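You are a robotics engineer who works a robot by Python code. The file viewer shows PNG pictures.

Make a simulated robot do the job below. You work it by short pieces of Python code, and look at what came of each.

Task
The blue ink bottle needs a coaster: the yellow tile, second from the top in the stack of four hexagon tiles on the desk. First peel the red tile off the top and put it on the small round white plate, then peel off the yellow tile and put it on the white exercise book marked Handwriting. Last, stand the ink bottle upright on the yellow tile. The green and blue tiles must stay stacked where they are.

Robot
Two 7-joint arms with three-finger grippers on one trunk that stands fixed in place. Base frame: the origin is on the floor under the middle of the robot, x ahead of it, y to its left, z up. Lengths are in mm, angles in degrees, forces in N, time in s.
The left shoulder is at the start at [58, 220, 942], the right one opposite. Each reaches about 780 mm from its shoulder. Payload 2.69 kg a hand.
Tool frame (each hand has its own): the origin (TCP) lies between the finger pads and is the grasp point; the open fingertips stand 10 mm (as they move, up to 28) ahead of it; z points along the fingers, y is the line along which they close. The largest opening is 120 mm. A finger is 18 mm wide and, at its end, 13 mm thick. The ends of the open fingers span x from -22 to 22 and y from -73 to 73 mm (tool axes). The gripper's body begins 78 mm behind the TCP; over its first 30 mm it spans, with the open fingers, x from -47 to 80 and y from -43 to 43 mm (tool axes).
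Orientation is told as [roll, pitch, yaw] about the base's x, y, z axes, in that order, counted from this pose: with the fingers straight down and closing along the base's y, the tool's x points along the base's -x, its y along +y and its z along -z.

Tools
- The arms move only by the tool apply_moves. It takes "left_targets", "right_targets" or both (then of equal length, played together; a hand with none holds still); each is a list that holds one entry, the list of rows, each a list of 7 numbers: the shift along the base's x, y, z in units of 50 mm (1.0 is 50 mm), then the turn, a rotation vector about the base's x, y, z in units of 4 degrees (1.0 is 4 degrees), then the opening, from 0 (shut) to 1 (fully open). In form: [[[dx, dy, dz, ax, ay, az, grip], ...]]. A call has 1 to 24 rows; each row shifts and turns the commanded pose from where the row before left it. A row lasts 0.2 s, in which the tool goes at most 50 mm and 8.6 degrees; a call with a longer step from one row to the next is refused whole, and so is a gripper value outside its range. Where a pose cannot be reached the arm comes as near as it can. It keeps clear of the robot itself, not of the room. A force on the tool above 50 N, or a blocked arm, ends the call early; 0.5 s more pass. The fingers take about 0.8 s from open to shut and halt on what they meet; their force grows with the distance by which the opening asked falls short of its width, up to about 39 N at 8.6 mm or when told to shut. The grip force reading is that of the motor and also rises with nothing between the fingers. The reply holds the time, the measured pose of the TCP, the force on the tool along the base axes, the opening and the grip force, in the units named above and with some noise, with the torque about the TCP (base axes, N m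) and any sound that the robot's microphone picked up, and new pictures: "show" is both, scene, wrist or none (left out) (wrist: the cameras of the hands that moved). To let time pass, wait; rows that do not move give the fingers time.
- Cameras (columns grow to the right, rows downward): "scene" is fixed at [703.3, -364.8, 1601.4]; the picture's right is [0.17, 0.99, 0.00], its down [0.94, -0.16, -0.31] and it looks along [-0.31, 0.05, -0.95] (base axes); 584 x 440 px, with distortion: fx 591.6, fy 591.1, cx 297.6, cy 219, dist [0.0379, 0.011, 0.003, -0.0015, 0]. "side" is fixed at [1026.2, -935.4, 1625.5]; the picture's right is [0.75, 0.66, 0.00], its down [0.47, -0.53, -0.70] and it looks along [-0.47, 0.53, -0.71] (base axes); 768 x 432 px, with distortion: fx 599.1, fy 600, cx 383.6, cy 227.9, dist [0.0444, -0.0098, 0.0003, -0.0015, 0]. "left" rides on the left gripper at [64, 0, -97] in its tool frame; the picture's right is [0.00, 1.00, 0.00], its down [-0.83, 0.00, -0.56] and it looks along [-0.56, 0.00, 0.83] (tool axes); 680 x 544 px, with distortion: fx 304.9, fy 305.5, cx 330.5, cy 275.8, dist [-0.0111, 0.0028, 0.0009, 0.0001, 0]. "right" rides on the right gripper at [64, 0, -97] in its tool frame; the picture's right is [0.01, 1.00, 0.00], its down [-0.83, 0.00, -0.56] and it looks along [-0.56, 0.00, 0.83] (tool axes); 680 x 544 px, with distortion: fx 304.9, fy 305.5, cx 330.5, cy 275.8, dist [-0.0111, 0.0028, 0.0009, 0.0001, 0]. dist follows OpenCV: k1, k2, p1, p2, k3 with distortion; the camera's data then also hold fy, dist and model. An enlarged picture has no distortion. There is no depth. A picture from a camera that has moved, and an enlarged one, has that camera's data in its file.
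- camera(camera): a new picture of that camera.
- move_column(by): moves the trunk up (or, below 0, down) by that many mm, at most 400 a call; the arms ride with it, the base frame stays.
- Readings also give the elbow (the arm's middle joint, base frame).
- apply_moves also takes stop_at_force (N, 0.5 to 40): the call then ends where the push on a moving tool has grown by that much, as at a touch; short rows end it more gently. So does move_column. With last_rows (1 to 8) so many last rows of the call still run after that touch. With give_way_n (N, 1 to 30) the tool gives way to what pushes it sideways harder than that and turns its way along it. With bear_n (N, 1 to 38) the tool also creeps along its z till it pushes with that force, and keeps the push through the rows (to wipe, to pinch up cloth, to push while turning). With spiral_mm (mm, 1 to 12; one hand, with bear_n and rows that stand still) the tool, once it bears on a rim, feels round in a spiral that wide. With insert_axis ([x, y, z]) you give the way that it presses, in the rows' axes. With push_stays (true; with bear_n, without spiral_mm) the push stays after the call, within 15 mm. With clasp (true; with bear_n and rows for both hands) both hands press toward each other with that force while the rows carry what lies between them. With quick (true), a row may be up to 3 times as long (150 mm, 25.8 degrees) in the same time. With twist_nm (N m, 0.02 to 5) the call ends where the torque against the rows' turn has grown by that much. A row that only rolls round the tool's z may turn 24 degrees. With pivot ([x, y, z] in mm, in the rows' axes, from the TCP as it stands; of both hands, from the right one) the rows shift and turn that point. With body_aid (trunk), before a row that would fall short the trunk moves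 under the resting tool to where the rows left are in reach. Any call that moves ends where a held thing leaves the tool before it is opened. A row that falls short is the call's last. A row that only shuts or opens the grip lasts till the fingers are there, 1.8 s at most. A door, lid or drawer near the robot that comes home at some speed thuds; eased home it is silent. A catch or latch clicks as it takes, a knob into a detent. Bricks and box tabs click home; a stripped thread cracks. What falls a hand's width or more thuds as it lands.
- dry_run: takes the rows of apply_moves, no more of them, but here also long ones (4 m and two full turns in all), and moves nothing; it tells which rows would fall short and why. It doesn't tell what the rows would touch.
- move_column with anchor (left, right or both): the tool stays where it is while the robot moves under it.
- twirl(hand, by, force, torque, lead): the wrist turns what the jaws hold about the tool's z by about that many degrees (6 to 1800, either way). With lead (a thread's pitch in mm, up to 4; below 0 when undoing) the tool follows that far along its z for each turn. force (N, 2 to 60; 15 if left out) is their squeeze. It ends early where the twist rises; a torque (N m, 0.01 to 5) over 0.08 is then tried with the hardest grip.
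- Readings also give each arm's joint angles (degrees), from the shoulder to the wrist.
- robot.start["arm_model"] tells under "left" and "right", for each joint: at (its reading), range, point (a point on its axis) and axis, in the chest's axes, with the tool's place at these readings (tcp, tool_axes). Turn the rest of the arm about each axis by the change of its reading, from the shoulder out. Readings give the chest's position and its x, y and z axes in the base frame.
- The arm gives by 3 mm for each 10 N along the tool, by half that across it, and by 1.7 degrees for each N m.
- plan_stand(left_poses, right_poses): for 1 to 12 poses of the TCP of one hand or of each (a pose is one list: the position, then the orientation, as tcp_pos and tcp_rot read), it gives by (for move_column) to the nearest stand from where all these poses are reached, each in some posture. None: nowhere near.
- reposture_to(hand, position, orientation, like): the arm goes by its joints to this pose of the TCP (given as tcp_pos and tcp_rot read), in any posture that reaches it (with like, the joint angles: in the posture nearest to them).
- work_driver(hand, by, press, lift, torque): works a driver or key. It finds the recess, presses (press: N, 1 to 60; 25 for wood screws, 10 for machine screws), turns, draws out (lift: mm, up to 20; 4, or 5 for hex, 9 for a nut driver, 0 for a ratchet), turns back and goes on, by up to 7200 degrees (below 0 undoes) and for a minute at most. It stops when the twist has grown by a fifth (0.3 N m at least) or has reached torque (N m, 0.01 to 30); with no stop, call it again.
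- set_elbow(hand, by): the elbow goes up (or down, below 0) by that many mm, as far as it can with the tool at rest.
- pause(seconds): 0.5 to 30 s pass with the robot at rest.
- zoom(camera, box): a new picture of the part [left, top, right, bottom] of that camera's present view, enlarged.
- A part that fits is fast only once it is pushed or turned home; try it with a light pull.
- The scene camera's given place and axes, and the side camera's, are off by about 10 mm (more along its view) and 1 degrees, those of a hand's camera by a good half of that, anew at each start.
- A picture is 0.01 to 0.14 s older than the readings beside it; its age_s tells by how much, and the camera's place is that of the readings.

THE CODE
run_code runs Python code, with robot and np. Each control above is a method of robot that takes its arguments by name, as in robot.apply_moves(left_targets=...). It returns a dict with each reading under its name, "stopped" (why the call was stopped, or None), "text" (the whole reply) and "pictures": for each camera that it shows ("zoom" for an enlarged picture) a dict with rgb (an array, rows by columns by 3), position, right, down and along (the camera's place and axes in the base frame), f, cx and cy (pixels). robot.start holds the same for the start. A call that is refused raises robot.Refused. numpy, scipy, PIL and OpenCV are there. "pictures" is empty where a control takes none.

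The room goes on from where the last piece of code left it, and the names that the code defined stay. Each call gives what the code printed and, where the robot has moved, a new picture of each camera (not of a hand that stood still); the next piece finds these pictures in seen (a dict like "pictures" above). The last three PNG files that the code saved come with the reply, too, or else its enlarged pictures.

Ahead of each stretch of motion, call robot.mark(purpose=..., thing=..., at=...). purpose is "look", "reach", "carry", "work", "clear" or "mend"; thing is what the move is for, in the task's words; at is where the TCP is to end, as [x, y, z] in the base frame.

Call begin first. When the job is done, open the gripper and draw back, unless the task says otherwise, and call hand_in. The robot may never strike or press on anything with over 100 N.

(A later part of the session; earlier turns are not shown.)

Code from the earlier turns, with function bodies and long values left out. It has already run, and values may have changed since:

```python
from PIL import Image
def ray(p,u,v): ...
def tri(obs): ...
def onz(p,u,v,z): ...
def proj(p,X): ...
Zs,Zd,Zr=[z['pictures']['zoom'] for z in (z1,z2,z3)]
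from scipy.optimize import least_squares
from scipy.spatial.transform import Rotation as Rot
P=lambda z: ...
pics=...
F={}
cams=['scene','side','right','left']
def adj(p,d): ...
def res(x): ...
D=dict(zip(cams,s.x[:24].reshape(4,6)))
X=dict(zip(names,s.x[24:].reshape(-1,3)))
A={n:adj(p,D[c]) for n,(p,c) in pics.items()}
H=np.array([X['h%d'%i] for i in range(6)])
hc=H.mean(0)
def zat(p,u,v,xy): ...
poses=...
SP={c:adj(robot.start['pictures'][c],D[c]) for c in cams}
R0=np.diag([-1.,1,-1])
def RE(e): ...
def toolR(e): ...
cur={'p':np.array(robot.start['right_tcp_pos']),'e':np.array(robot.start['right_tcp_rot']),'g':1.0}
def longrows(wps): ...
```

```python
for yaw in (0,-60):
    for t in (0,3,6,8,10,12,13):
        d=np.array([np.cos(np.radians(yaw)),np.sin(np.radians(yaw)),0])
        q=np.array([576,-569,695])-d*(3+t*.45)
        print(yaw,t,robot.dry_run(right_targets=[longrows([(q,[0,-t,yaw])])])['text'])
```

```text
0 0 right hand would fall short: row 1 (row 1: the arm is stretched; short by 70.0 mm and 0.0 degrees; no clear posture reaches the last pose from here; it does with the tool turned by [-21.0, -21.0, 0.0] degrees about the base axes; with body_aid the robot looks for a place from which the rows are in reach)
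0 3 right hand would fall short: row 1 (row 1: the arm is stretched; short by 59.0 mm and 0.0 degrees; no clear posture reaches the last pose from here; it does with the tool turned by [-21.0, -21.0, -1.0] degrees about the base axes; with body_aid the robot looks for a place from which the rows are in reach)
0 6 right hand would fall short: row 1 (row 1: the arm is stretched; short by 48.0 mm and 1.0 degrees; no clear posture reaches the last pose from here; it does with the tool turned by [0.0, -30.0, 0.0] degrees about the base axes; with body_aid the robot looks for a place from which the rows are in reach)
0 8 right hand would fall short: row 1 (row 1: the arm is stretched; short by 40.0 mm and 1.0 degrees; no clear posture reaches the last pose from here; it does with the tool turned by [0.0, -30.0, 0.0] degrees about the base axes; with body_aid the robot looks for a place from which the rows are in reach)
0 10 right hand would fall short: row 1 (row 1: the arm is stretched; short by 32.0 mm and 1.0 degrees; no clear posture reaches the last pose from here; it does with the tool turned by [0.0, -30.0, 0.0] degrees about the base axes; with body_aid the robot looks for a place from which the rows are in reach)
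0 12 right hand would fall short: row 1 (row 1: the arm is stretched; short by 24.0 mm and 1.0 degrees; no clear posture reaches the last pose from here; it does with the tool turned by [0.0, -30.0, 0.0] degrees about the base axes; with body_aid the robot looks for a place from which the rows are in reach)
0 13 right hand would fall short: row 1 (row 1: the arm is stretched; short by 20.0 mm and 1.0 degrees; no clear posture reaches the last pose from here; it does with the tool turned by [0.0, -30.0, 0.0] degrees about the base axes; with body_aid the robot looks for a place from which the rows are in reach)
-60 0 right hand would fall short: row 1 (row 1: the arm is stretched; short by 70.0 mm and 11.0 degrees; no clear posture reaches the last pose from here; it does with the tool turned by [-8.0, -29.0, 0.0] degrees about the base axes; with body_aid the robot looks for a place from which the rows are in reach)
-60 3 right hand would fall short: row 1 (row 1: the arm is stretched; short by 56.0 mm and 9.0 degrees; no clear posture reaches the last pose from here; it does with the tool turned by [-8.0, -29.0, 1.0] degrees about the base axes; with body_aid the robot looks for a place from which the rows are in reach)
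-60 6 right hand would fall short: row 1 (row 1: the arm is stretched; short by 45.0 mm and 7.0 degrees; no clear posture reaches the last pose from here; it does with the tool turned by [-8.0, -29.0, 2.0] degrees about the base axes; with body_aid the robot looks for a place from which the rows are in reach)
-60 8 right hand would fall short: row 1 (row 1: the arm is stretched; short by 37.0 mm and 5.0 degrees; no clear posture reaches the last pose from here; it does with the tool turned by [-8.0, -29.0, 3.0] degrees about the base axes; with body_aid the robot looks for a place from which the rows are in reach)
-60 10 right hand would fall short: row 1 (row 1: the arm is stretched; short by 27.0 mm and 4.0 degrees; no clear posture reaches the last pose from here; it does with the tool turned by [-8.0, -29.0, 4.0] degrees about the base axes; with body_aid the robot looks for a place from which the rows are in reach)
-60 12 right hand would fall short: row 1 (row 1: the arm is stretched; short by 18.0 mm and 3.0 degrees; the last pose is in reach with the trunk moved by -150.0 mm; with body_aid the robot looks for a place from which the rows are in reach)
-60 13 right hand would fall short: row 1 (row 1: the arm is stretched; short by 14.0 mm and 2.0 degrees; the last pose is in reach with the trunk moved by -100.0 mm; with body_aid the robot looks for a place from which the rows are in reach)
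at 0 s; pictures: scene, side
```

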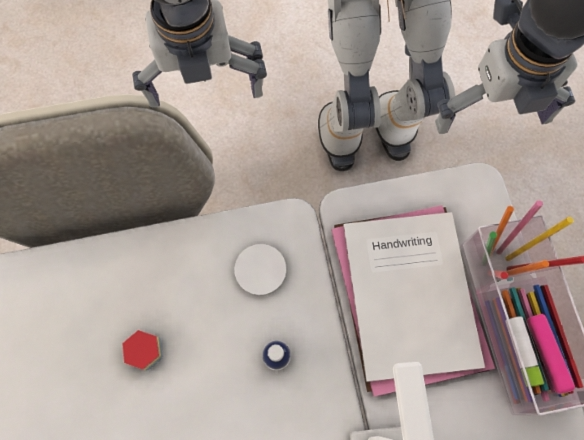

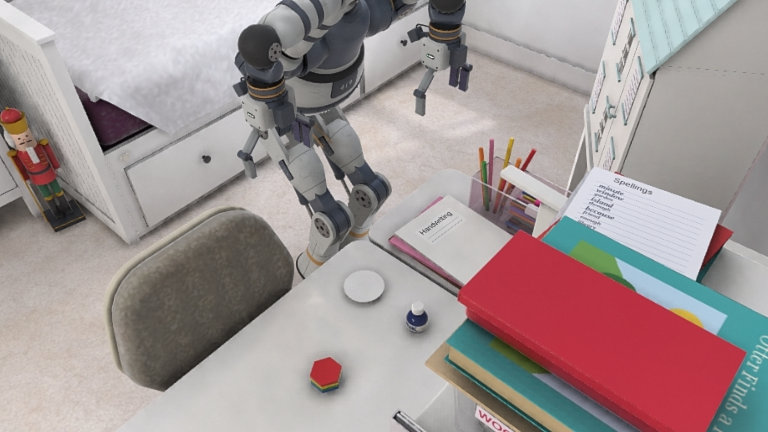

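```python
zf1=robot.zoom(camera='right',box=[60,230,240,385])
zf2=robot.zoom(camera='right',box=[430,205,640,415])
Rt=toolR(cur['e']);pt=cur['p']
for z,pts in((zf1,[(9,-60,10),(-9,-60,10),(9,-60,-30),(-9,-60,-30)]),(zf2,[(22,60,10),(4,60,10),(-4,60,10),(-22,60,10),(22,60,-30),(4,60,-30),(-4,60,-30),(-22,60,-30)])):
    for q in pts: print(q,proj(P(z),pt+Rt@np.array(q)))
p=robot.start['pictures']['right']
print(Rt.T@(p['position']-pt),[Rt.T@p[k] for k in('right','down','along')])
```

```text
(9, -60, 10) [451.69  38.59]
(-9, -60, 10) [491.41 172.04]
(9, -60, -30) [248.14 267.29]
(-9, -60, -30) [322.95 423.28]
(22, 60, 10) [241.96  16.38]
(4, 60, 10) [205.81 126.67]
(-4, 60, 10) [191.58 170.09]
(-22, 60, 10) [162.94 257.46]
(22, 60, -30) [424.89 167.04]
(4, 60, -30) [354.6  301.71]
(-4, 60, -30) [328.19 352.3 ]
(-22, 60, -30) [277.09 450.19]
[ 63.9   -1.93 -96.5 ] [array([0.01, 1.  , 0.  ]), array([-0.83,  0.  , -0.56]), array([-0.56,  0.  ,  0.83])]
at 0 s; pictures: 123_zoom.png, 124_zoom.png
```

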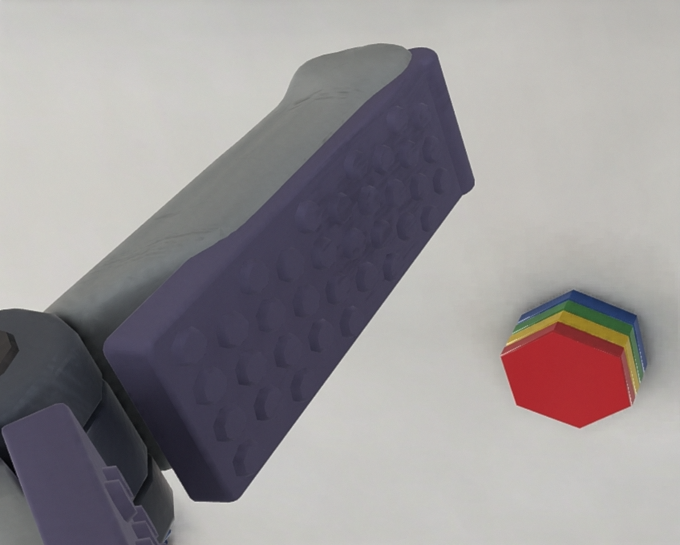

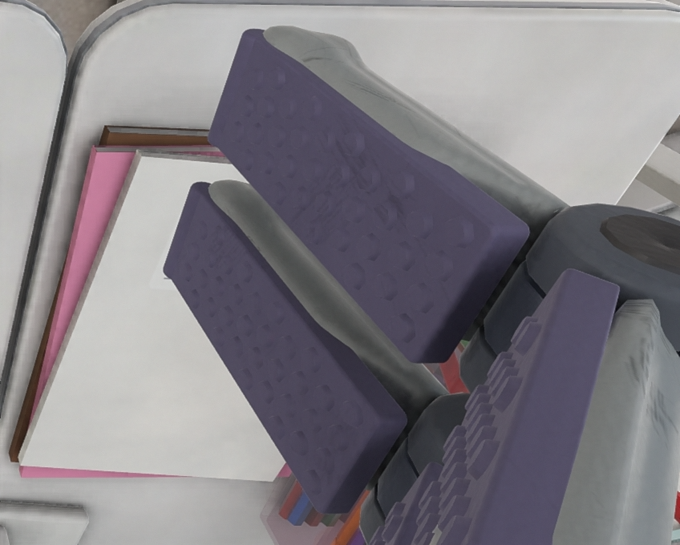

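```python
LOG=[]
def upd(r):
    cur['m']=np.array(r['right_tcp_pos']);cur['me']=np.array(r['right_tcp_rot']);LOG.append(r)
    print('t',r['t'],'pos',r['right_tcp_pos'],'rot',r['right_tcp_rot'],'F',r['right_contact_force'],'T',r['right_ft_torque'],'open',r['right_opening'],'gf',r['right_finger_force'],'stop',r['stopped'],'elbow',r.get('right_elbow'),'q',r.get('right_joint angles'),'chest',r.get('chest position'))
    for l in r['text'].split('\n'):
        if not l.startswith(('left_','right_','t:','chest','trunk')):print('  >',l)
def mkrows(wps,g=None,step=40,rstep=6,n=None,r_c=25,gspan=(0,1)):
    # smooth path through waypoints (corners rounded), eased at both ends
    pts=[cur['p']]+[np.array(w[0],float) for w in wps];e1=wps[-1][1]
    dense=[pts[0]]
    for i in range(1,len(pts)-1):
        a,b,c=pts[i-1:i+2];la,lc=np.linalg.norm(a-b),np.linalg.norm(c-b)
        A_=b+(a-b)*min(r_c,la*.5)/la;C_=b+(c-b)*min(2*r_c,lc*.5)/lc if i==1 else b+(c-b)*min(r_c,lc*.5)/lc
        for s in np.linspace(0,1,12):dense.append((1-s)**2*A_+2*s*(1-s)*b+s*s*C_)
    dense.append(pts[-1]);dense=np.array(dense)
    L=np.r_[0,np.cumsum(np.linalg.norm(np.diff(dense,axis=0),axis=1)+1e-9)]
    rv=np.degrees((RE(e1)*RE(cur['e']).inv()).as_rotvec())
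    if n is None:n=int(max(2,np.ceil(1.5*L[-1]/step),np.ceil(1.5*np.linalg.norm(rv)/rstep)))
    u=np.linspace(0,1,n+1);s=3*u*u-2*u**3
    Q=np.array([np.interp(s*L[-1],L,dense[:,k]) for k in range(3)]).T
    g=cur['g'] if g is None else g
    G=cur['g']+(g-cur['g'])*np.clip((u-gspan[0])/(gspan[1]-gspan[0]),0,1)
    return [[float(v) for v in list((Q[i+1]-Q[i])/50)+list(rv*(s[i+1]-s[i])/4)+[G[i+1]]] for i in range(n)],g
def go(wps,g=None,hold=0,kw={},**k):
    rows,g=mkrows(wps,g,**k);rows+=[[0,0,0,0,0,0,g]]*hold
    d=robot.dry_run(right_targets=[rows])['text']
    if 'every row is in reach' not in d: print('NOT MOVED:',d);return None
    r=robot.apply_moves(right_targets=[rows],**kw);upd(r)
    cur['g']=g
    if r['stopped']: cur['p']=cur['m'].copy()
    else: cur['p']=np.array(wps[-1][0],float);cur['e']=np.array(wps[-1][1],float)
    return r
E=[0,-18,0]
robot.mark(purpose='reach',thing='red tile',at=[574,-569,698])
r=go([([430,-490,900],E),([560,-569,805],E)],g=64/120,r_c=80,step=45,gspan=(0,.6))
def zoomat(cam,X,half,p=None):
    if p is None: p=SP[cam] if cam in('scene','side') else robot.camera(camera=cam)['pictures'][cam]
    u,v=proj(p,X);h,w=p['rgb'].shape[:2];hv=half*h/w
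    u=np.clip(u,half,w-half);v=np.clip(v,hv,h-hv)
    return robot.zoom(camera=cam,box=[int(u-half),int(v-hv),int(u+half),int(v+hv)])
if r:
    w1=zoomat('right',[576,-569,665],65);pose1=(cur['m'],cur['me'])
    s1=zoomat('side',cur['m']+[5,0,-10],64)
    c1=zoomat('scene',cur['m']+[5,0,-50],60)
```

```text
t 3.0 pos [560.8, -569.2, 805.7] rot [-0.4, -17.9, 0.2] F [0.1, 0.1, -0.3] T [-0.04, 0.03, 0.0] open 65.2 gf 0.1 stop None elbow [296.6, -386.2, 991.8] q [133.3, 29.0, -69.6, 20.6, 73.6, -80.2, -49.0] chest [40.0, -0.5, 952.0]
  > right joints allow a turn about the tool's z of: [220.0, -130.0]
at 3 s; pictures: scene, right, side, 128_zoom.png, 129_zoom.png, 130_zoom.png
```

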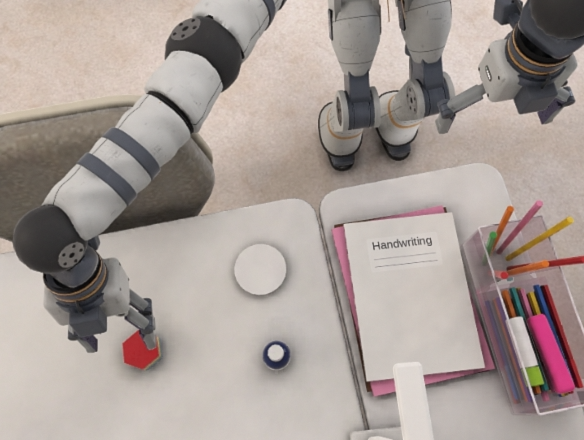

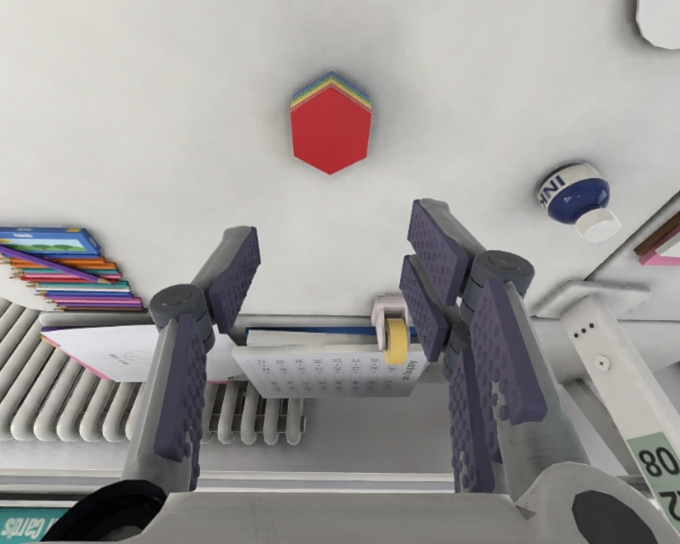

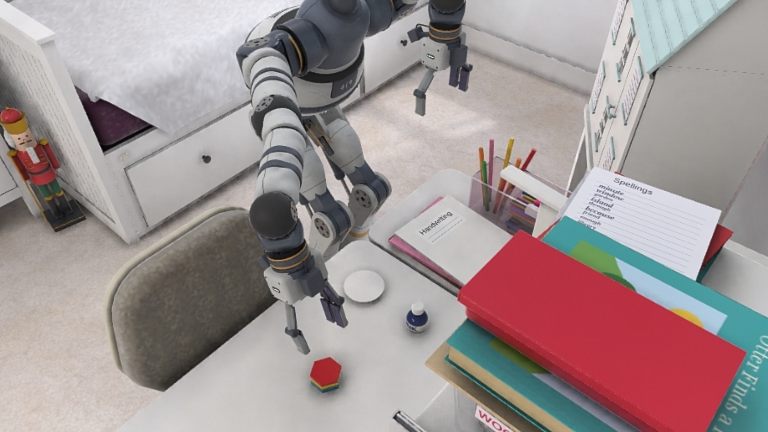

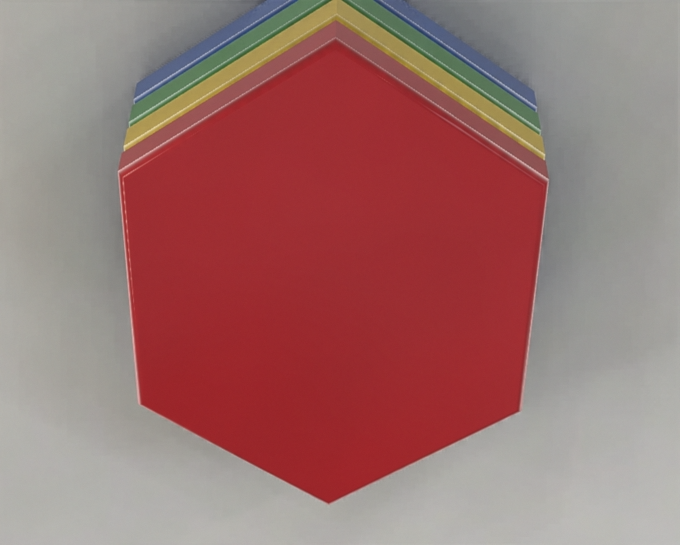

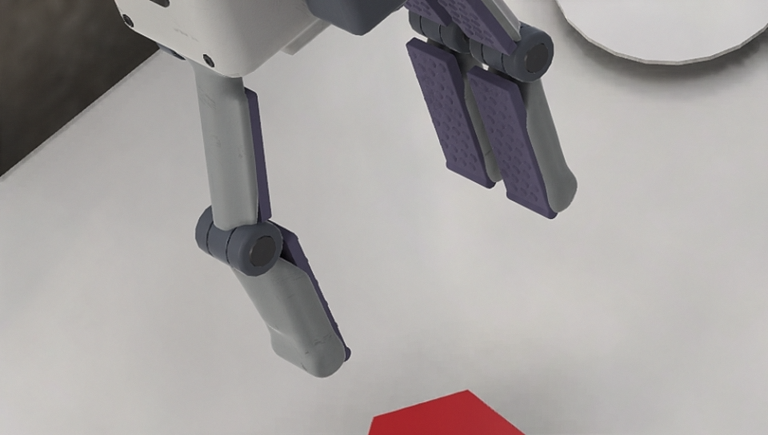

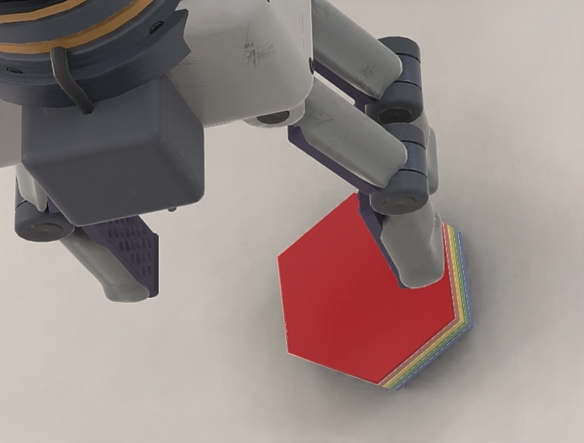

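```python
zf3=robot.zoom(camera='right',box=[170,215,320,345])
zf4=robot.zoom(camera='right',box=[370,190,500,310])
wb1=robot.zoom(camera='right',box=[515,145,645,255])
print(w1['text']);print(zf3['text'])
for z in (w1,zf3,zf4,wb1):print(P(z)['position'],P(z)['along'].tolist(),P(z)['right'].tolist())
```

```text
5.20 times; it has an f, cx and cy of its own
4.19 times; it has an f, cx and cy of its own
[ 470.4 -569.6  878.6] [0.7837, 0.0012, -0.6212] [-0.0065, 1.0, -0.0063]
[ 470.4 -569.6  878.6] [0.7837, 0.0012, -0.6212] [-0.0065, 1.0, -0.0063]
[ 470.4 -569.6  878.6] [0.7837, 0.0012, -0.6212] [-0.0065, 1.0, -0.0063]
[ 470.4 -569.6  878.6] [0.7837, 0.0012, -0.6212] [-0.0065, 1.0, -0.0063]
at 3 s; pictures: 132_zoom.png, 133_zoom.png, 134_zoom.png
```

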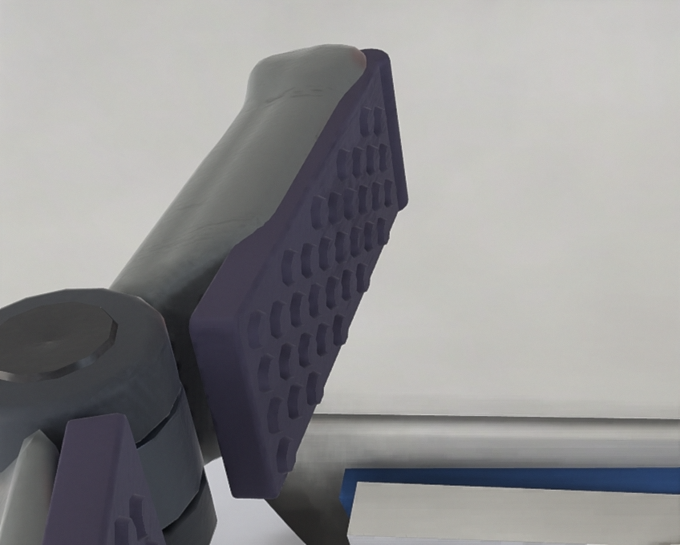

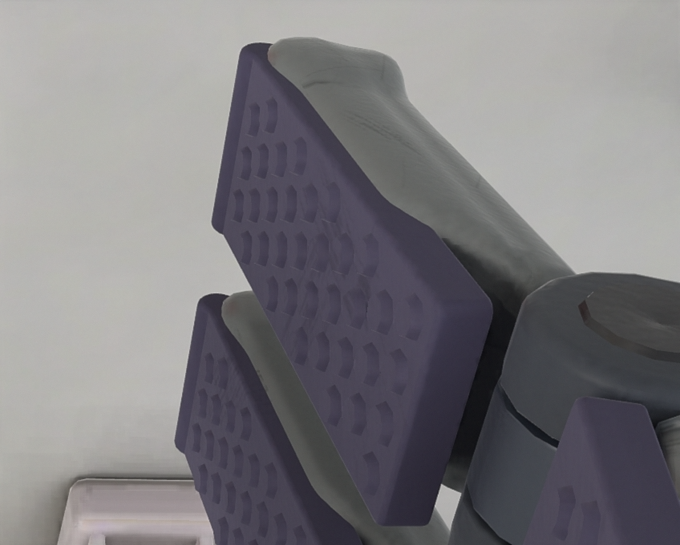

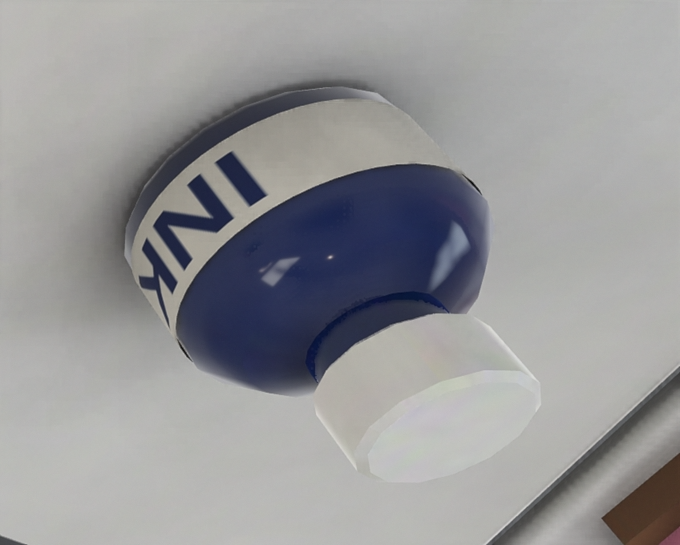

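```python
def camR(p): return np.array([p['right'],p['down'],p['along']]).T
def ortho(M): U,_,V=np.linalg.svd(M);return U@V
_a=[(toolR(e).T@camR(p),toolR(e).T@(p['position']-q)) for p,q,e in((robot.start['pictures']['right'],np.array(robot.start['right_tcp_pos']),robot.start['right_tcp_rot']),(P(w1),*pose1))]
print(_a[0][1],_a[1][1])
Rtc=ortho(_a[0][0]+_a[1][0]);ttc=(_a[0][1]+_a[1][1])/2
def toolpose(p): R=ortho(camR(p))@Rtc.T;return np.array(p['position'])-R@ttc,R
ST={0:toolpose(Zr),1:toolpose(P(w1))};OP={0:120,1:65.2}
PICS={n:(p,c,0) for n,(p,c) in pics.items()}
PICS.update({'f1':(P(zf1),'right',0),'f2':(P(zf2),'right',0),'f3':(P(zf3),'right',1),'f4':(P(zf4),'right',1),'w1':(P(w1),'right',1),'wb1':(P(wb1),'right',1),'s1':(P(s1),'side',1)})
for i,uv in enumerate([(336,39),(548,179),(520,411),(329,504),(140,404),(119,172)]):F['h%d'%i].append(('w1',*uv))
F['cap'].append(('wb1',449,429))
# finger corners: picture, centre x, side of width, side y, u, v
FF=[('f1',0,1,-1,435,47),('f1',0,-1,-1,476,188),('f2',13,1,1,244,28),('f2',13,-1,1,207,142),('f2',-13,1,1,192,183),('f2',-13,-1,1,162,273),
('f3',0,1,-1,388,47),('f3',0,-1,-1,410,207),('f4',13,1,1,243,42),('f4',13,-1,1,210,230),('f4',-13,1,1,200,293),('f4',-13,-1,1,173,448),
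('s1',13,1,1,446,169),('s1',13,-1,1,491,189),('s1',-13,1,1,504,197),('s1',-13,-1,1,553,220),('s1',0,-1,-1,351,360)]
ZT={0:0,1:1}
def adjhand(p,d,pose):
    q=dict(p);t,R=pose;M=R@Rot.from_rotvec(np.radians(d[3:])).as_matrix()@Rtc
    q['position']=t+R@(ttc+d[:3]);q['right'],q['down'],q['along']=M.T;return q
def BA():
    global D,X,A,STa,zt,SP,hc,H,sol
    names=list(F);ns=len(ST);nz=max(ZT.values())+1
    def unpack(x):
        D=dict(zip(cams,x[:24].reshape(4,6)));i=24
        S=x[i:i+6*ns].reshape(ns,6);i+=6*ns
        zt=x[i:i+nz];i+=nz;dl=x[i:i+nz];i+=nz;w=x[i];i+=1
        X=x[i:].reshape(-1,3)
        STa={k:(ST[k][0]+s[:3],Rot.from_rotvec(np.radians(s[3:])).as_matrix()@ST[k][1]) for k,s in zip(ST,S)}
        A={n:(adjhand(p,D[c],STa[k]) if c=='right' else adj(p,D[c])) for n,(p,c,k) in PICS.items()}
        return D,S,zt,dl,w,X,STa,A
    def res(x):
        D,S,zt,dl,w,X,STa,A=unpack(x);r=[]
        for k,Xk in zip(names,X):
            for n,u,v in F[k]: r+=list((proj(A[n],Xk)-[u,v])/(3 if k in('plate','cap') else 1.2))
        for n,cx,sx,sy,u,v in FF:
            k=PICS[n][2];t,R=STa[k];r+=list((proj(A[n],t+R@[cx+sx*w,sy*(OP[k]/2+dl[ZT[k]]),zt[ZT[k]]])-[u,v])/2)
        for c in cams:
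            s=1 if c in('scene','side') else .5
            r+=list(D[c][:3]/(7*s))+list(D[c][3:]/(.7*s))
        r+=list((S[:,:3]/.4).ravel())+list((S[:,3:]/.1).ravel())+[(zt[0]-10)/.7,(w-9)/.3]+list(dl/.4)
        r+=list((X[:6,2]-X[:6,2].mean())/.1)+list((X[6:14,2]-X[6:14,2].mean())/.5)
        return np.array(r)
    sol=least_squares(res,np.r_[np.zeros(24+6*ns),[10]+[25]*(nz-1),np.zeros(nz),9,np.array([X[k] for k in names]).ravel()])
    D,S,zt,dl,w,Xa,STa,A=unpack(sol.x);X=dict(zip(names,Xa))
    SP={c:adj(robot.start['pictures'][c],D[c]) for c in('scene','side')}
    H=Xa[:6];hc=H.mean(0)
    print('cost',sol.cost,len(sol.fun),'\n',D,'\nS',S,'\nzt',zt,'dl',dl,'w',w)
    print('hc',hc,np.linalg.norm(H-hc,axis=1),np.degrees(np.arctan2(*(H-hc)[:,1::-1].T)))
    print({k:X[k] for k in('K1','K2','K3','K4','cap','plate')})
BA()
```

```text
[ 63.9   -1.93 -96.5 ] [ 63.62  -0.76 -97.15]
cost 39.953250541362046 208 
 {'scene': array([-1.02,  6.9 , -2.56,  0.12, -0.58, -1.68]), 'side': array([ 4.17,  0.19, -1.47, -0.1 ,  0.24, -0.62]), 'right': array([ 0.92, -0.38,  2.3 ,  0.03,  0.02, -0.47]), 'left': array([-12.26,  -3.31,   4.12,  -0.07,   0.05,  -0.34])} 
S [[ 0.3   0.05  0.11  0.02 -0.06  0.05]
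 [-0.15 -0.03 -0.15  0.02  0.04 -0.01]] 
zt [ 9.87 25.89] dl [0.3 0.2] w 9.448156354490136
hc [ 570.39 -570.44  677.81] [29.63 29.83 29.67 29.68 29.71 29.72] [ 179.61  120.31   59.63   -0.25  -59.89 -120.07]
{'K1': array([ 436.53, -222.11,  671.28]), 'K2': array([452.17, -42.77, 671.1 ]), 'K3': array([700.17, -64.31, 671.11]), 'K4': array([ 685.53, -243.84,  671.47]), 'cap': array([ 620.37, -370.65,  711.11]), 'plate': array([ 479.73, -371.08,  660.76])}
at 3 s; pictures: none, as the robot has not moved
```

```python
Rtc=ortho(_a[0][0]);ttc=_a[0][1]
ST={0:toolpose(Zr),1:toolpose(P(w1))}
def eul(R): return Rot.from_matrix(R@R0).as_euler('xyz',degrees=True)
print(ST[1][0],eul(ST[1][1]))
BA()
for t in (18,19,20,21):
    print(t,robot.dry_run(right_targets=[longrows([([569,-570.5,740],[0,-t,0]),([569,-570.5,692],[0,-t,0])])])['text'])
```

```text
[ 560.84 -567.88  806.37] [ -0.26 -17.88   0.14]
cost 39.5097494069118 208 
 {'scene': array([-1.01,  7.17, -2.49,  0.14, -0.58, -1.7 ]), 'side': array([ 3.93,  0.49, -1.74, -0.07,  0.24, -0.64]), 'right': array([ 0.8 ,  0.28,  2.02,  0.  ,  0.01, -0.44]), 'left': array([-12.12,  -2.89,   4.46,  -0.05,   0.04,  -0.35])} 
S [[ 0.31  0.06  0.12  0.02 -0.06  0.05]
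 [-0.16 -0.04 -0.16  0.01  0.04 -0.01]] 
zt [ 9.88 25.89] dl [0.29 0.2 ] w 9.447734464311221
hc [ 570.38 -569.7   678.19] [29.62 29.82 29.66 29.67 29.7  29.71] [ 179.59  120.29   59.6    -0.27  -59.92 -120.1 ]
{'K1': array([ 436.69, -221.47,  671.88]), 'K2': array([452.36, -42.25, 671.72]), 'K3': array([700.26, -63.83, 671.72]), 'K4': array([ 685.58, -243.27,  672.08]), 'cap': array([ 620.41, -370.02,  711.6 ]), 'plate': array([ 479.83, -370.38,  661.26])}
18 right hand would fall short: row 1, 2 (row 1: the arm is stretched; short by 11.0 mm and 0.0 degrees; the last pose is in reach with the trunk moved by -50.0 mm; with body_aid the robot looks for a place from which the rows are in reach)
19 every row is in reach
20 every row is in reach
21 every row is in reach
at 3 s; pictures: scene, side
```

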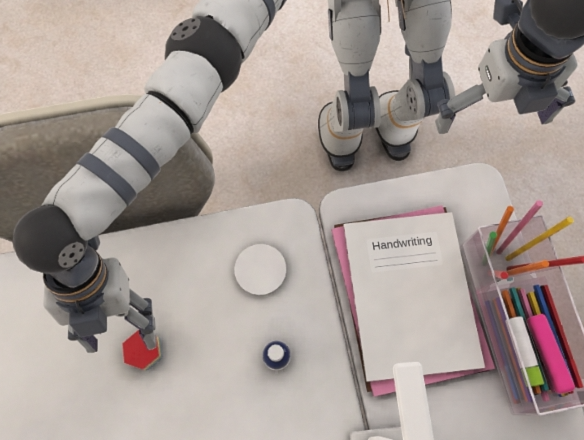

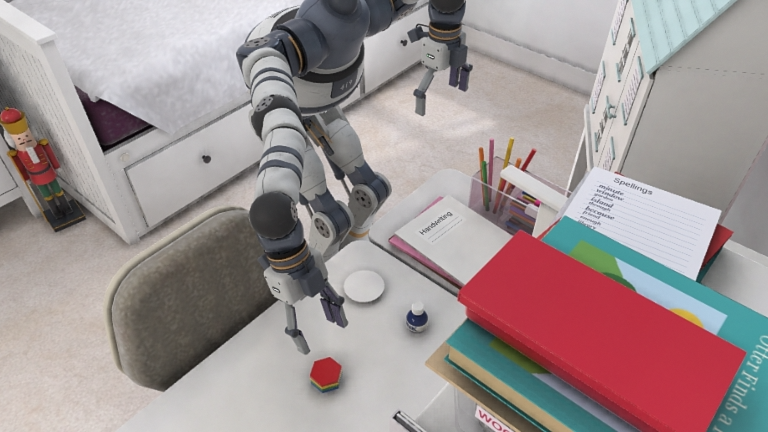

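```python
robot.mark(purpose='reach',thing='red tile',at=[569,-570,701])
r=robot.move_column(by=-70);upd(r);print(r['text'])
cur['p']=cur['m'].copy()
for t in (15,16,17,18,19):
    print(t,robot.dry_run(right_targets=[longrows([([569,-570.5,720],[0,-t,0]),([569,-570.5,692],[0,-t,0])])])['text'])
w2=zoomat('right',[566,-569,672],85)
```

```text
t 4.4 pos [560.3, -569.5, 734.9] rot [-0.3, -18.0, 0.3] F [0.6, 0.4, -0.8] T [0.01, -0.01, 0.01] open 65.2 gf 0.0 stop None elbow [292.1, -384.5, 962.4] q [151.4, 31.7, -31.9, 33.7, 29.0, -67.6, -48.1] chest [52.3, 0.9, 885.5]
t: 4.4
left_tcp_pos: [405.5, -38.9, 851.9]
left_tcp_rot: [-0.1, -0.1, 0.2]
left_contact_force: [-0.8, 0.5, -0.3]
left_ft_torque: [0.01, 0.01, 0.01]
left_opening: 119.9
left_finger_force: 0.1
left_joint angles: [169.7, 1.5, 69.4, 79.3, -41.9, -84.5, 66.8]
left_elbow: [281.3, 199.6, 1077.8]
right_tcp_pos: [560.3, -569.5, 734.9]
right_tcp_rot: [-0.3, -18.0, 0.3]
right_contact_force: [0.6, 0.4, -0.8]
right_ft_torque: [0.01, -0.01, 0.01]
right_opening: 65.2
right_finger_force: 0.0
right_joint angles: [151.4, 31.7, -31.9, 33.7, 29.0, -67.6, -48.1]
right_elbow: [292.1, -384.5, 962.4]
trunk travel left (down, up): [-244.0, 194.0]
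chest position: [52.3, 0.9, 885.5]
chest axes: [[0.8261, 0.0, -0.5635], [0.0, 1.0, 0.0], [0.5635, 0.0, 0.8261]]
15 right hand would fall short: row 1 (row 1: the arm is stretched; short by 5.0 mm and 1.0 degrees; the last pose is in reach with the trunk moved by -50.0 mm; with body_aid the robot looks for a place from which the rows are in reach)
16 every row is in reach
17 every row is in reach
18 every row is in reach
19 every row is in reach
at 4 s; pictures: scene, right, left, side, 147_zoom.png
```

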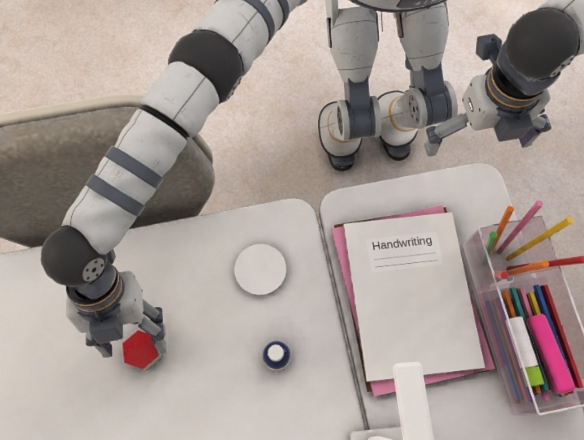

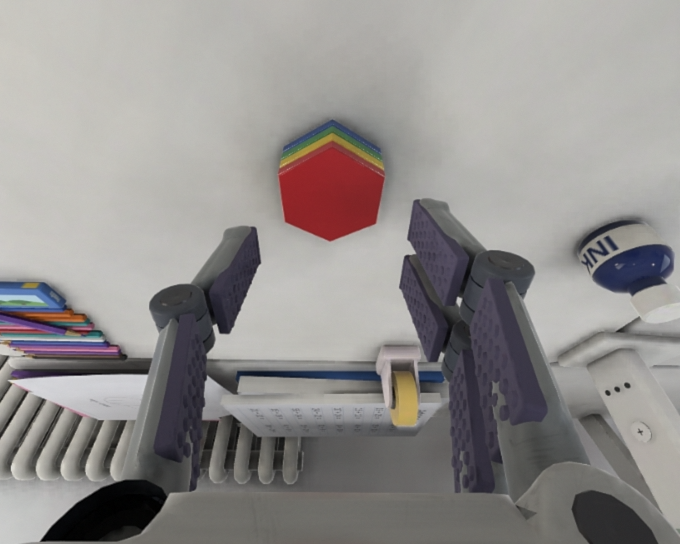

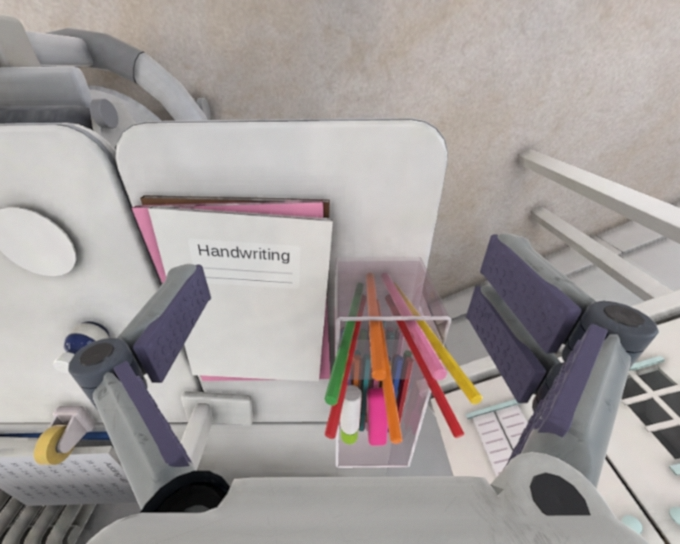

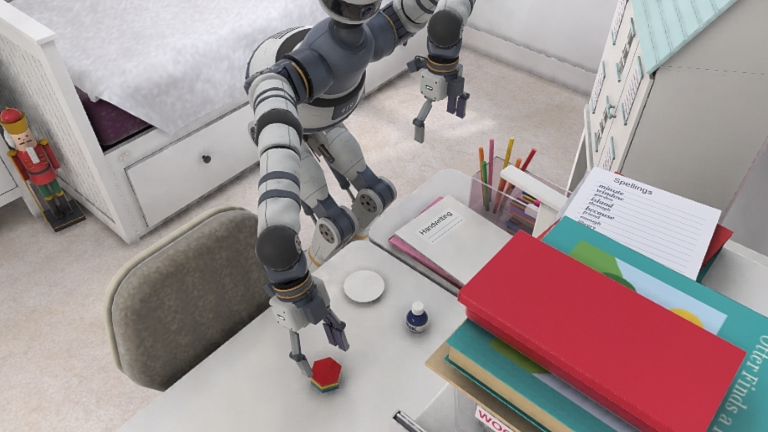

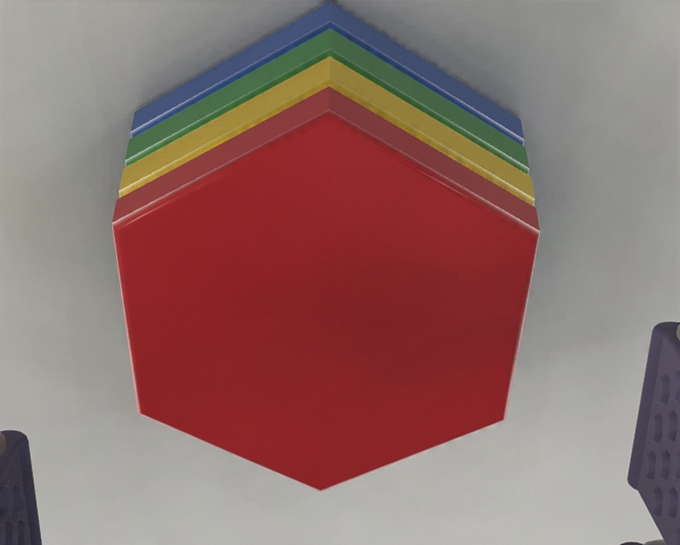

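```python
ST[2]=toolpose(P(w2));OP[2]=65.2;ZT[2]=1
PICS['w2']=(P(w2),'right',2)
for i,uv in enumerate([(329,111),(539,233),(505,419),(321,491),(139,413),(113,224)]):F['h%d'%i].append(('w2',*uv))
print(ST[2][0],eul(ST[2][1]))
BA()
for uv in [(329,111),(329,86),(330,57),(330,28),(331,0)]:print(zat(A['w2'],*uv,H[0]))
for uv in [(288,230),(293,207),(304,182),(315,158),(327,135)]:print(zat(A['Zr'],*uv,H[0]))
# finger arc: z = z0 + sqrt(L^2-(y-y0)^2) through (60,9.9),(32.6,25.9), top 28
f=lambda x,y:28-x[0]+np.sqrt(x[0]**2-(y-x[1])**2)
a=least_squares(lambda x:[f(x,60)-zt[0],f(x,32.6)-zt[1]],[60,17]).x;print(a,[(o,round(f(a,o/2),2)) for o in(65,60,56,51.5,48,42,24,0)])
s2=zoomat('side',[568,-569,700],64)
```

```text
[ 559.45 -569.47  735.66] [ -0.35 -18.13   0.25]
cost 46.576476040796564 226 
 {'scene': array([-0.97,  7.8 , -3.24,  0.07, -0.54, -1.73]), 'side': array([ 4.59,  1.45, -0.38, -0.2 ,  0.28, -0.64]), 'right': array([ 0.38,  0.47,  1.85,  0.07,  0.24, -0.4 ]), 'left': array([-12.43,  -2.83,   3.42,  -0.06,   0.08,  -0.39])} 
S [[ 0.22  0.06  0.14  0.03 -0.08  0.05]
 [-0.69 -0.37 -0.51 -0.02  0.11 -0.  ]
 [ 0.62  0.31  0.33  0.01 -0.02 -0.02]] 
zt [ 9.95 26.08] dl [0.29 0.22] w 9.436073614273994
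hc [ 569.59 -570.18  677.08] [29.7  29.84 29.69 29.7  29.75 29.77] [ 179.66  120.15   59.64   -0.21  -59.9  -120.13]
{'K1': array([ 436.06, -221.61,  670.51]), 'K2': array([451.84, -42.32, 670.23]), 'K3': array([699.81, -64.06, 670.23]), 'K4': array([ 684.98, -243.63,  670.48]), 'cap': array([ 619.81, -370.25,  710.36]), 'plate': array([ 479.12, -370.64,  660.03])}
[ 539.88 -570.09  676.81]
[ 539.88 -570.13  671.32]
[ 539.88 -570.06  664.58]
[ 539.88 -570.11  657.44]
[ 539.88 -570.04  650.1 ]
[ 540.21 -569.41  677.33]
[ 539.73 -570.28  671.41]
[ 539.65 -570.42  664.32]
[ 539.61 -570.5   657.29]
[ 539.69 -570.36  650.24]
[58.46 17.76] [(65, np.float64(26.11)), (60, np.float64(26.7)), (56, np.float64(27.1)), (51.5, np.float64(27.45)), (48, np.float64(27.67)), (42, np.float64(27.91)), (24, np.float64(27.72)), (0, np.float64(25.24))]
at 4 s; pictures: 149_zoom.png
```

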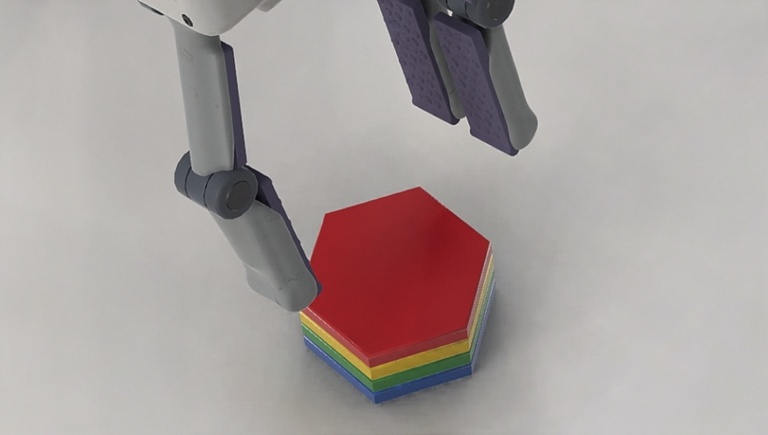

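```python
cur['p']=ST[2][0].copy();cur['e']=eul(ST[2][1])
E=[0,-17,-0.1]
r=go([([567.3,-570.3,716],E),([567.3,-570.3,702.2],E)],step=12,r_c=8,hold=2)
w3=zoomat('right',[566,-570,672],100)
s3=zoomat('side',[568,-569,685],64)
print(toolpose(P(w3))[0],eul(toolpose(P(w3))[1]))
```

```text
t 6.0 pos [569.1, -569.1, 702.8] rot [0.3, -16.8, -0.1] F [-0.2, -0.2, 0.2] T [-0.02, 0.04, -0.04] open 65.2 gf 0.1 stop None elbow [299.1, -391.7, 918.6] q [140.9, 34.2, -28.6, 21.4, 30.6, -71.5, -44.8] chest [52.2, 0.9, 885.5]
  > right joints allow a turn about the tool's z of: [220.0, -130.0]
[ 568.65 -568.81  702.55] [  0.32 -16.71  -0.24]
at 6 s; pictures: scene, right, side, 153_zoom.png, 154_zoom.png
```

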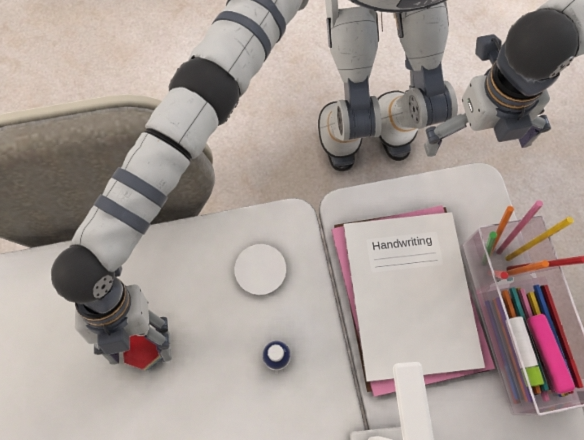

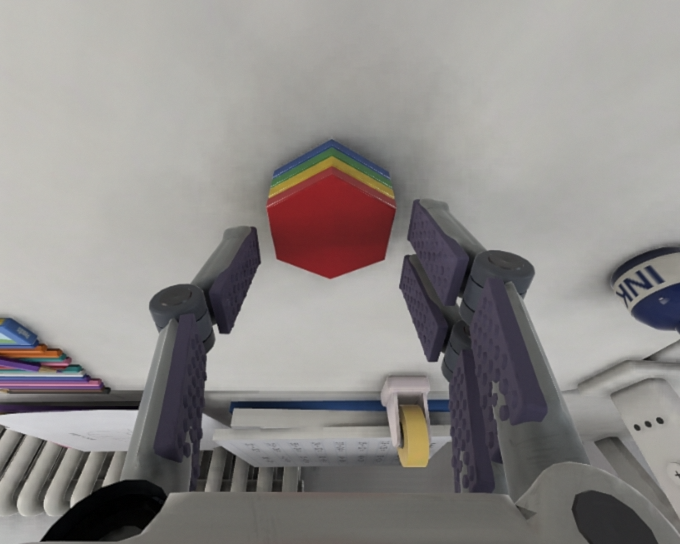

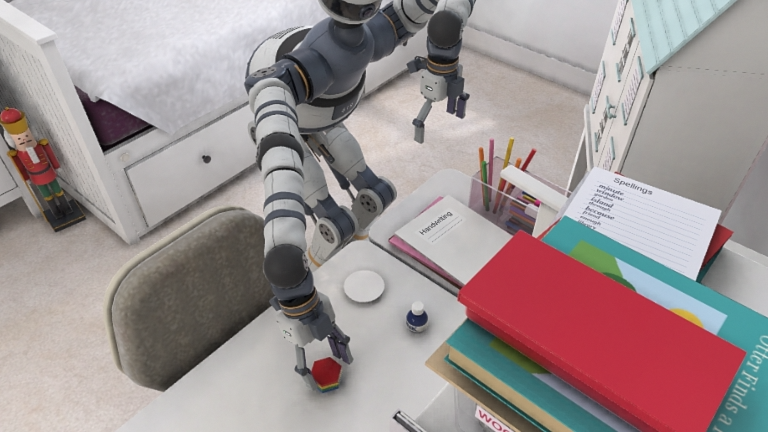

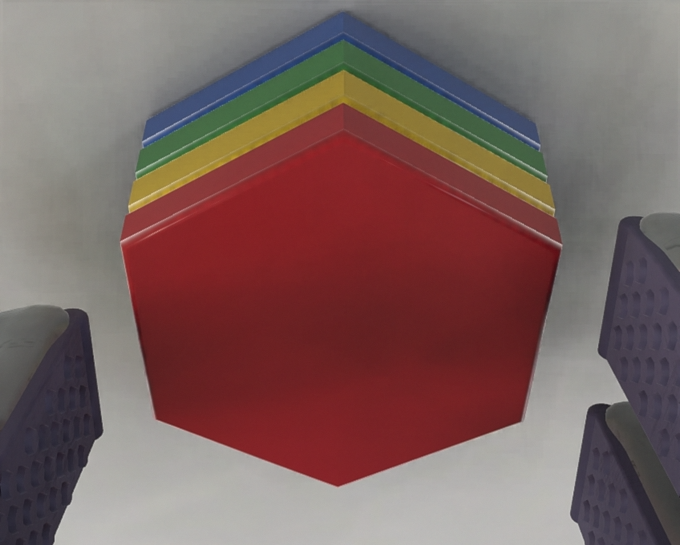

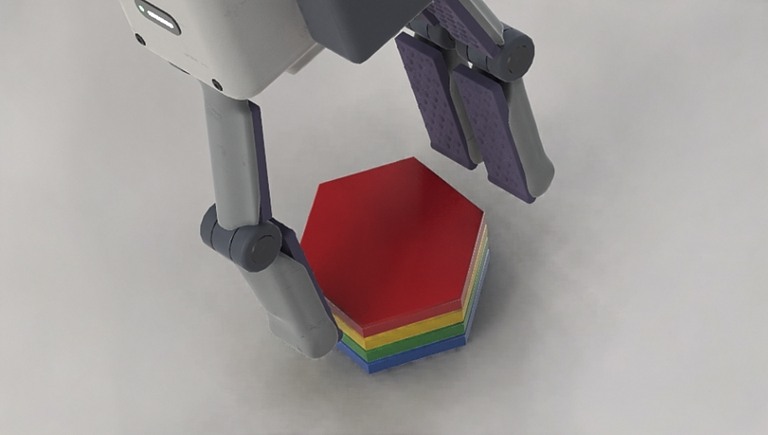

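```python
ST[3]=toolpose(P(w3));OP[3]=65.2;ZT[3]=1
PICS['w3']=(P(w3),'right',3);PICS['s3']=(P(s3),'side',3);PICS['s2']=(P(s2),'side',2)
for i,uv in enumerate([(344,129),(562,246),(524,421),(338,487),(155,419),(121,243)]):F['h%d'%i].append(('w3',*uv))
FF+=[('s2',13,1,1,411,105),('s2',13,-1,1,455,126),('s2',-13,1,1,469,134),('s2',-13,-1,1,515,157),('s2',0,-1,-1,321,294),
('s3',13,1,1,429,148),('s3',13,-1,1,473,171),('s3',-13,1,1,486,179),('s3',-13,-1,1,532,204),('s3',0,-1,-1,343,341)]
BA()
t,R=STa[3]
for nm,q in(('thumb low',(9,-25.8,27.5)),('thumb high',(-9,-25.8,27.5)),('f1 low',(22,25.8,27.5)),('f1 hi',(4,25.8,27.5)),('f2 low',(-4,25.8,27.5)),('mid',(5.5,0,25.5))):print(nm,t+R@q,t+R@q-hc)
for uv in [(344,129),(344,102),(344,70),(344,40),(345,11)]:print(zat(A['w3'],*uv,H[0]))
```

```text
cost 60.6999645789803 264 
 {'scene': array([-0.78,  9.18, -2.9 ,  0.02, -0.55, -1.74]), 'side': array([ 3.19,  1.48, -0.29, -0.18,  0.19, -0.67]), 'right': array([ 0.37,  0.36,  1.72,  0.01,  0.27, -0.42]), 'left': array([-12.3 ,  -2.25,   3.23,  -0.04,   0.07,  -0.38])} 
S [[ 0.27  0.11  0.15  0.02 -0.1   0.07]
 [-0.5  -0.15 -0.55 -0.    0.09  0.  ]
 [ 0.72  0.57  0.28  0.05 -0.03  0.  ]
 [-0.34 -0.54  0.09  0.    0.05 -0.02]] 
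zt [ 9.92 26.09] dl [0.32 0.33] w 9.466909165528461
hc [ 569.83 -569.81  676.82] [29.79 29.85 29.76 29.74 29.76 29.82] [ 179.77  120.14   59.65   -0.17  -59.83 -120.1 ]
{'K1': array([ 436.33, -221.  ,  670.08]), 'K2': array([452.17, -41.64, 669.79]), 'K3': array([700.26, -63.37, 669.82]), 'K4': array([ 685.39, -242.96,  670.13]), 'cap': array([ 620.02, -369.58,  710.28]), 'plate': array([ 479.43, -370.15,  659.55])}
thumb low [ 567.5  -594.99  673.58] [ -2.33 -25.18  -3.24]
thumb high [ 584.74 -595.07  678.74] [ 14.91 -25.26   1.93]
f1 low [ 555.2  -543.33  670.13] [-14.63  26.48  -6.68]
f1 hi [ 572.45 -543.41  675.29] [ 2.62 26.4  -1.52]
f2 low [ 580.11 -543.45  677.59] [10.28 26.36  0.77]
mid [ 570.36 -569.21  676.64] [ 0.53  0.6  -0.18]
[ 540.04 -569.76  676.49]
[ 540.04 -569.73  671.14]
[ 540.04 -569.7   664.34]
[ 540.04 -569.67  657.47]
[ 540.04 -569.51  650.33]
at 6 s; pictures: none, as the robot has not moved
```

```python
def grip(ops,d=(0,0,0),hold=2):
    d=np.array(d,float)
    rows=[[*(map(float,d/50) if i==0 else (0,0,0)),0,0,0,o/120] for i,o in enumerate(ops)]+[[0,0,0,0,0,0,ops[-1]/120]]*hold
    r=robot.apply_moves(right_targets=[rows]);upd(r);cur['g']=ops[-1]/120;cur['p']=cur['p']+d;return r
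r=grip([60,56,52,47.5],d=(0,-.5,-.7))
w4=zoomat('right',[566,-570,672],100)
s4=zoomat('side',[568,-569,685],64)
print(toolpose(P(w4))[0],eul(toolpose(P(w4))[1]))
```

```text
t 8.0 pos [568.0, -569.4, 699.5] rot [0.3, -16.8, -0.1] F [-0.6, -0.6, 2.8] T [0.02, 0.02, -0.03] open 51.9 gf 16.7 stop None elbow [299.1, -391.7, 918.6] q [140.9, 34.2, -28.6, 21.9, 30.6, -71.0, -45.0] chest [52.1, 1.0, 885.5]
  > right joints allow a turn about the tool's z of: [220.0, -130.0]
[ 568.09 -569.22  701.5 ] [  0.34 -16.73  -0.21]
at 8 s; pictures: scene, right, side, 158_zoom.png, 159_zoom.png
```

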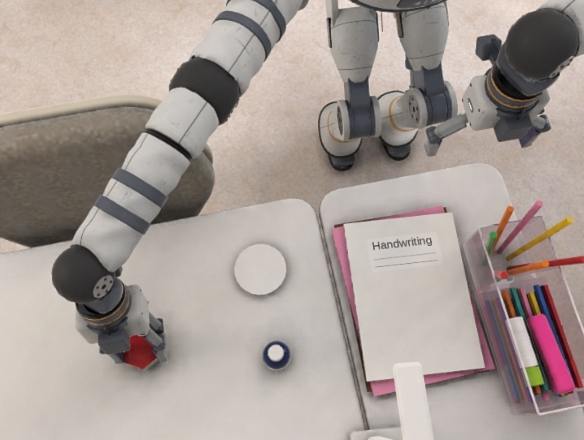

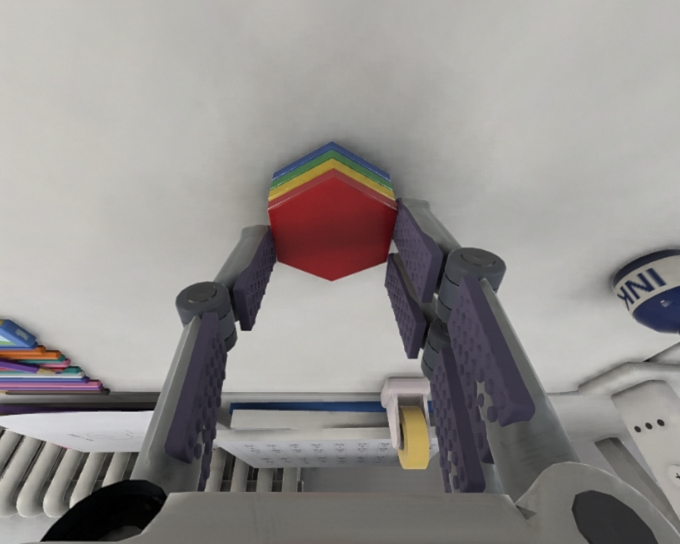

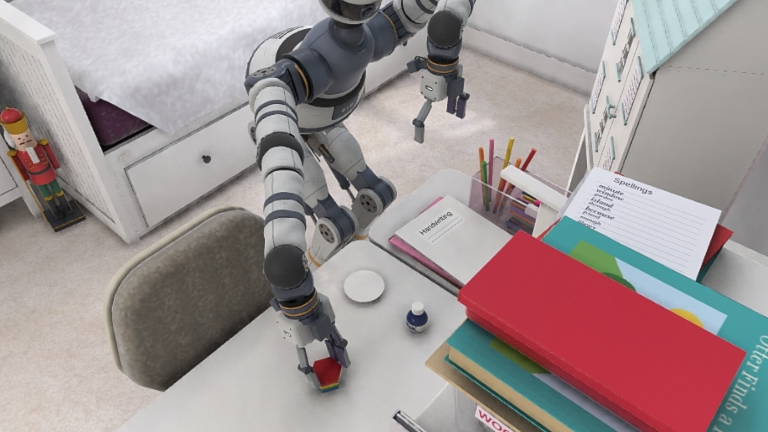

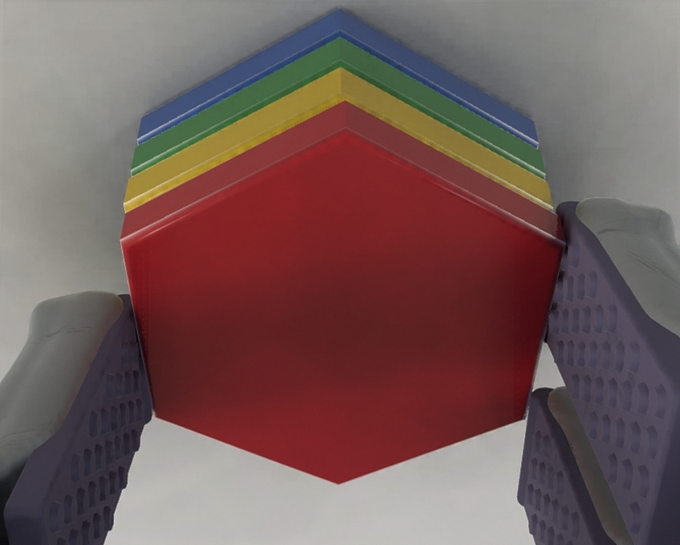

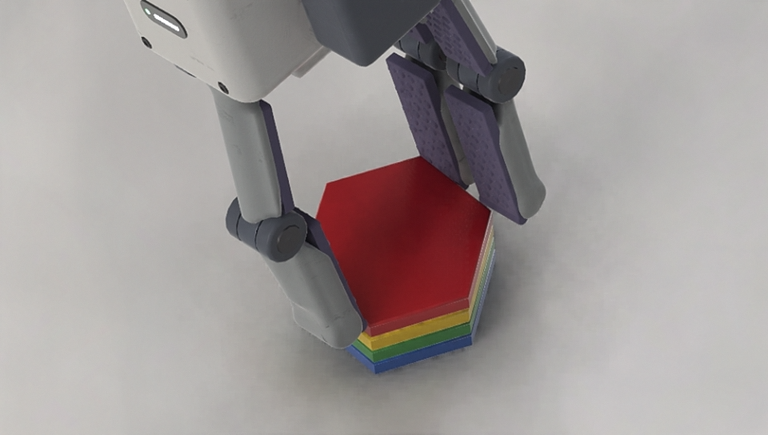

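```python
robot.mark(purpose='carry',thing='red tile',at=[478,-370,692])
grasp_cmd=cur['p'].copy();print(grasp_cmd)
r=go([(cur['p']+[0,0,28],E)],step=9)
w5=zoomat('right',[566,-570,680],110)
s5=zoomat('side',[568,-569,690],64)
print(toolpose(P(w5))[0],eul(toolpose(P(w5))[1]))
```

```text
[ 567.3 -570.8  701.5]
t 9.3 pos [567.8, -569.6, 728.2] rot [0.2, -16.8, -0.1] F [0.6, -0.6, 0.5] T [-0.02, -0.03, -0.02] open 51.9 gf 17.1 stop None elbow [295.1, -400.6, 911.2] q [140.0, 35.6, -28.6, 13.5, 30.1, -77.5, -42.1] chest [52.2, 0.9, 885.5]
  > right joints allow a turn about the tool's z of: [210.0, -130.0]
[ 568.16 -570.42  729.08] [  0.26 -16.79  -0.32]
at 9 s; pictures: scene, right, side, 164_zoom.png, 165_zoom.png
```

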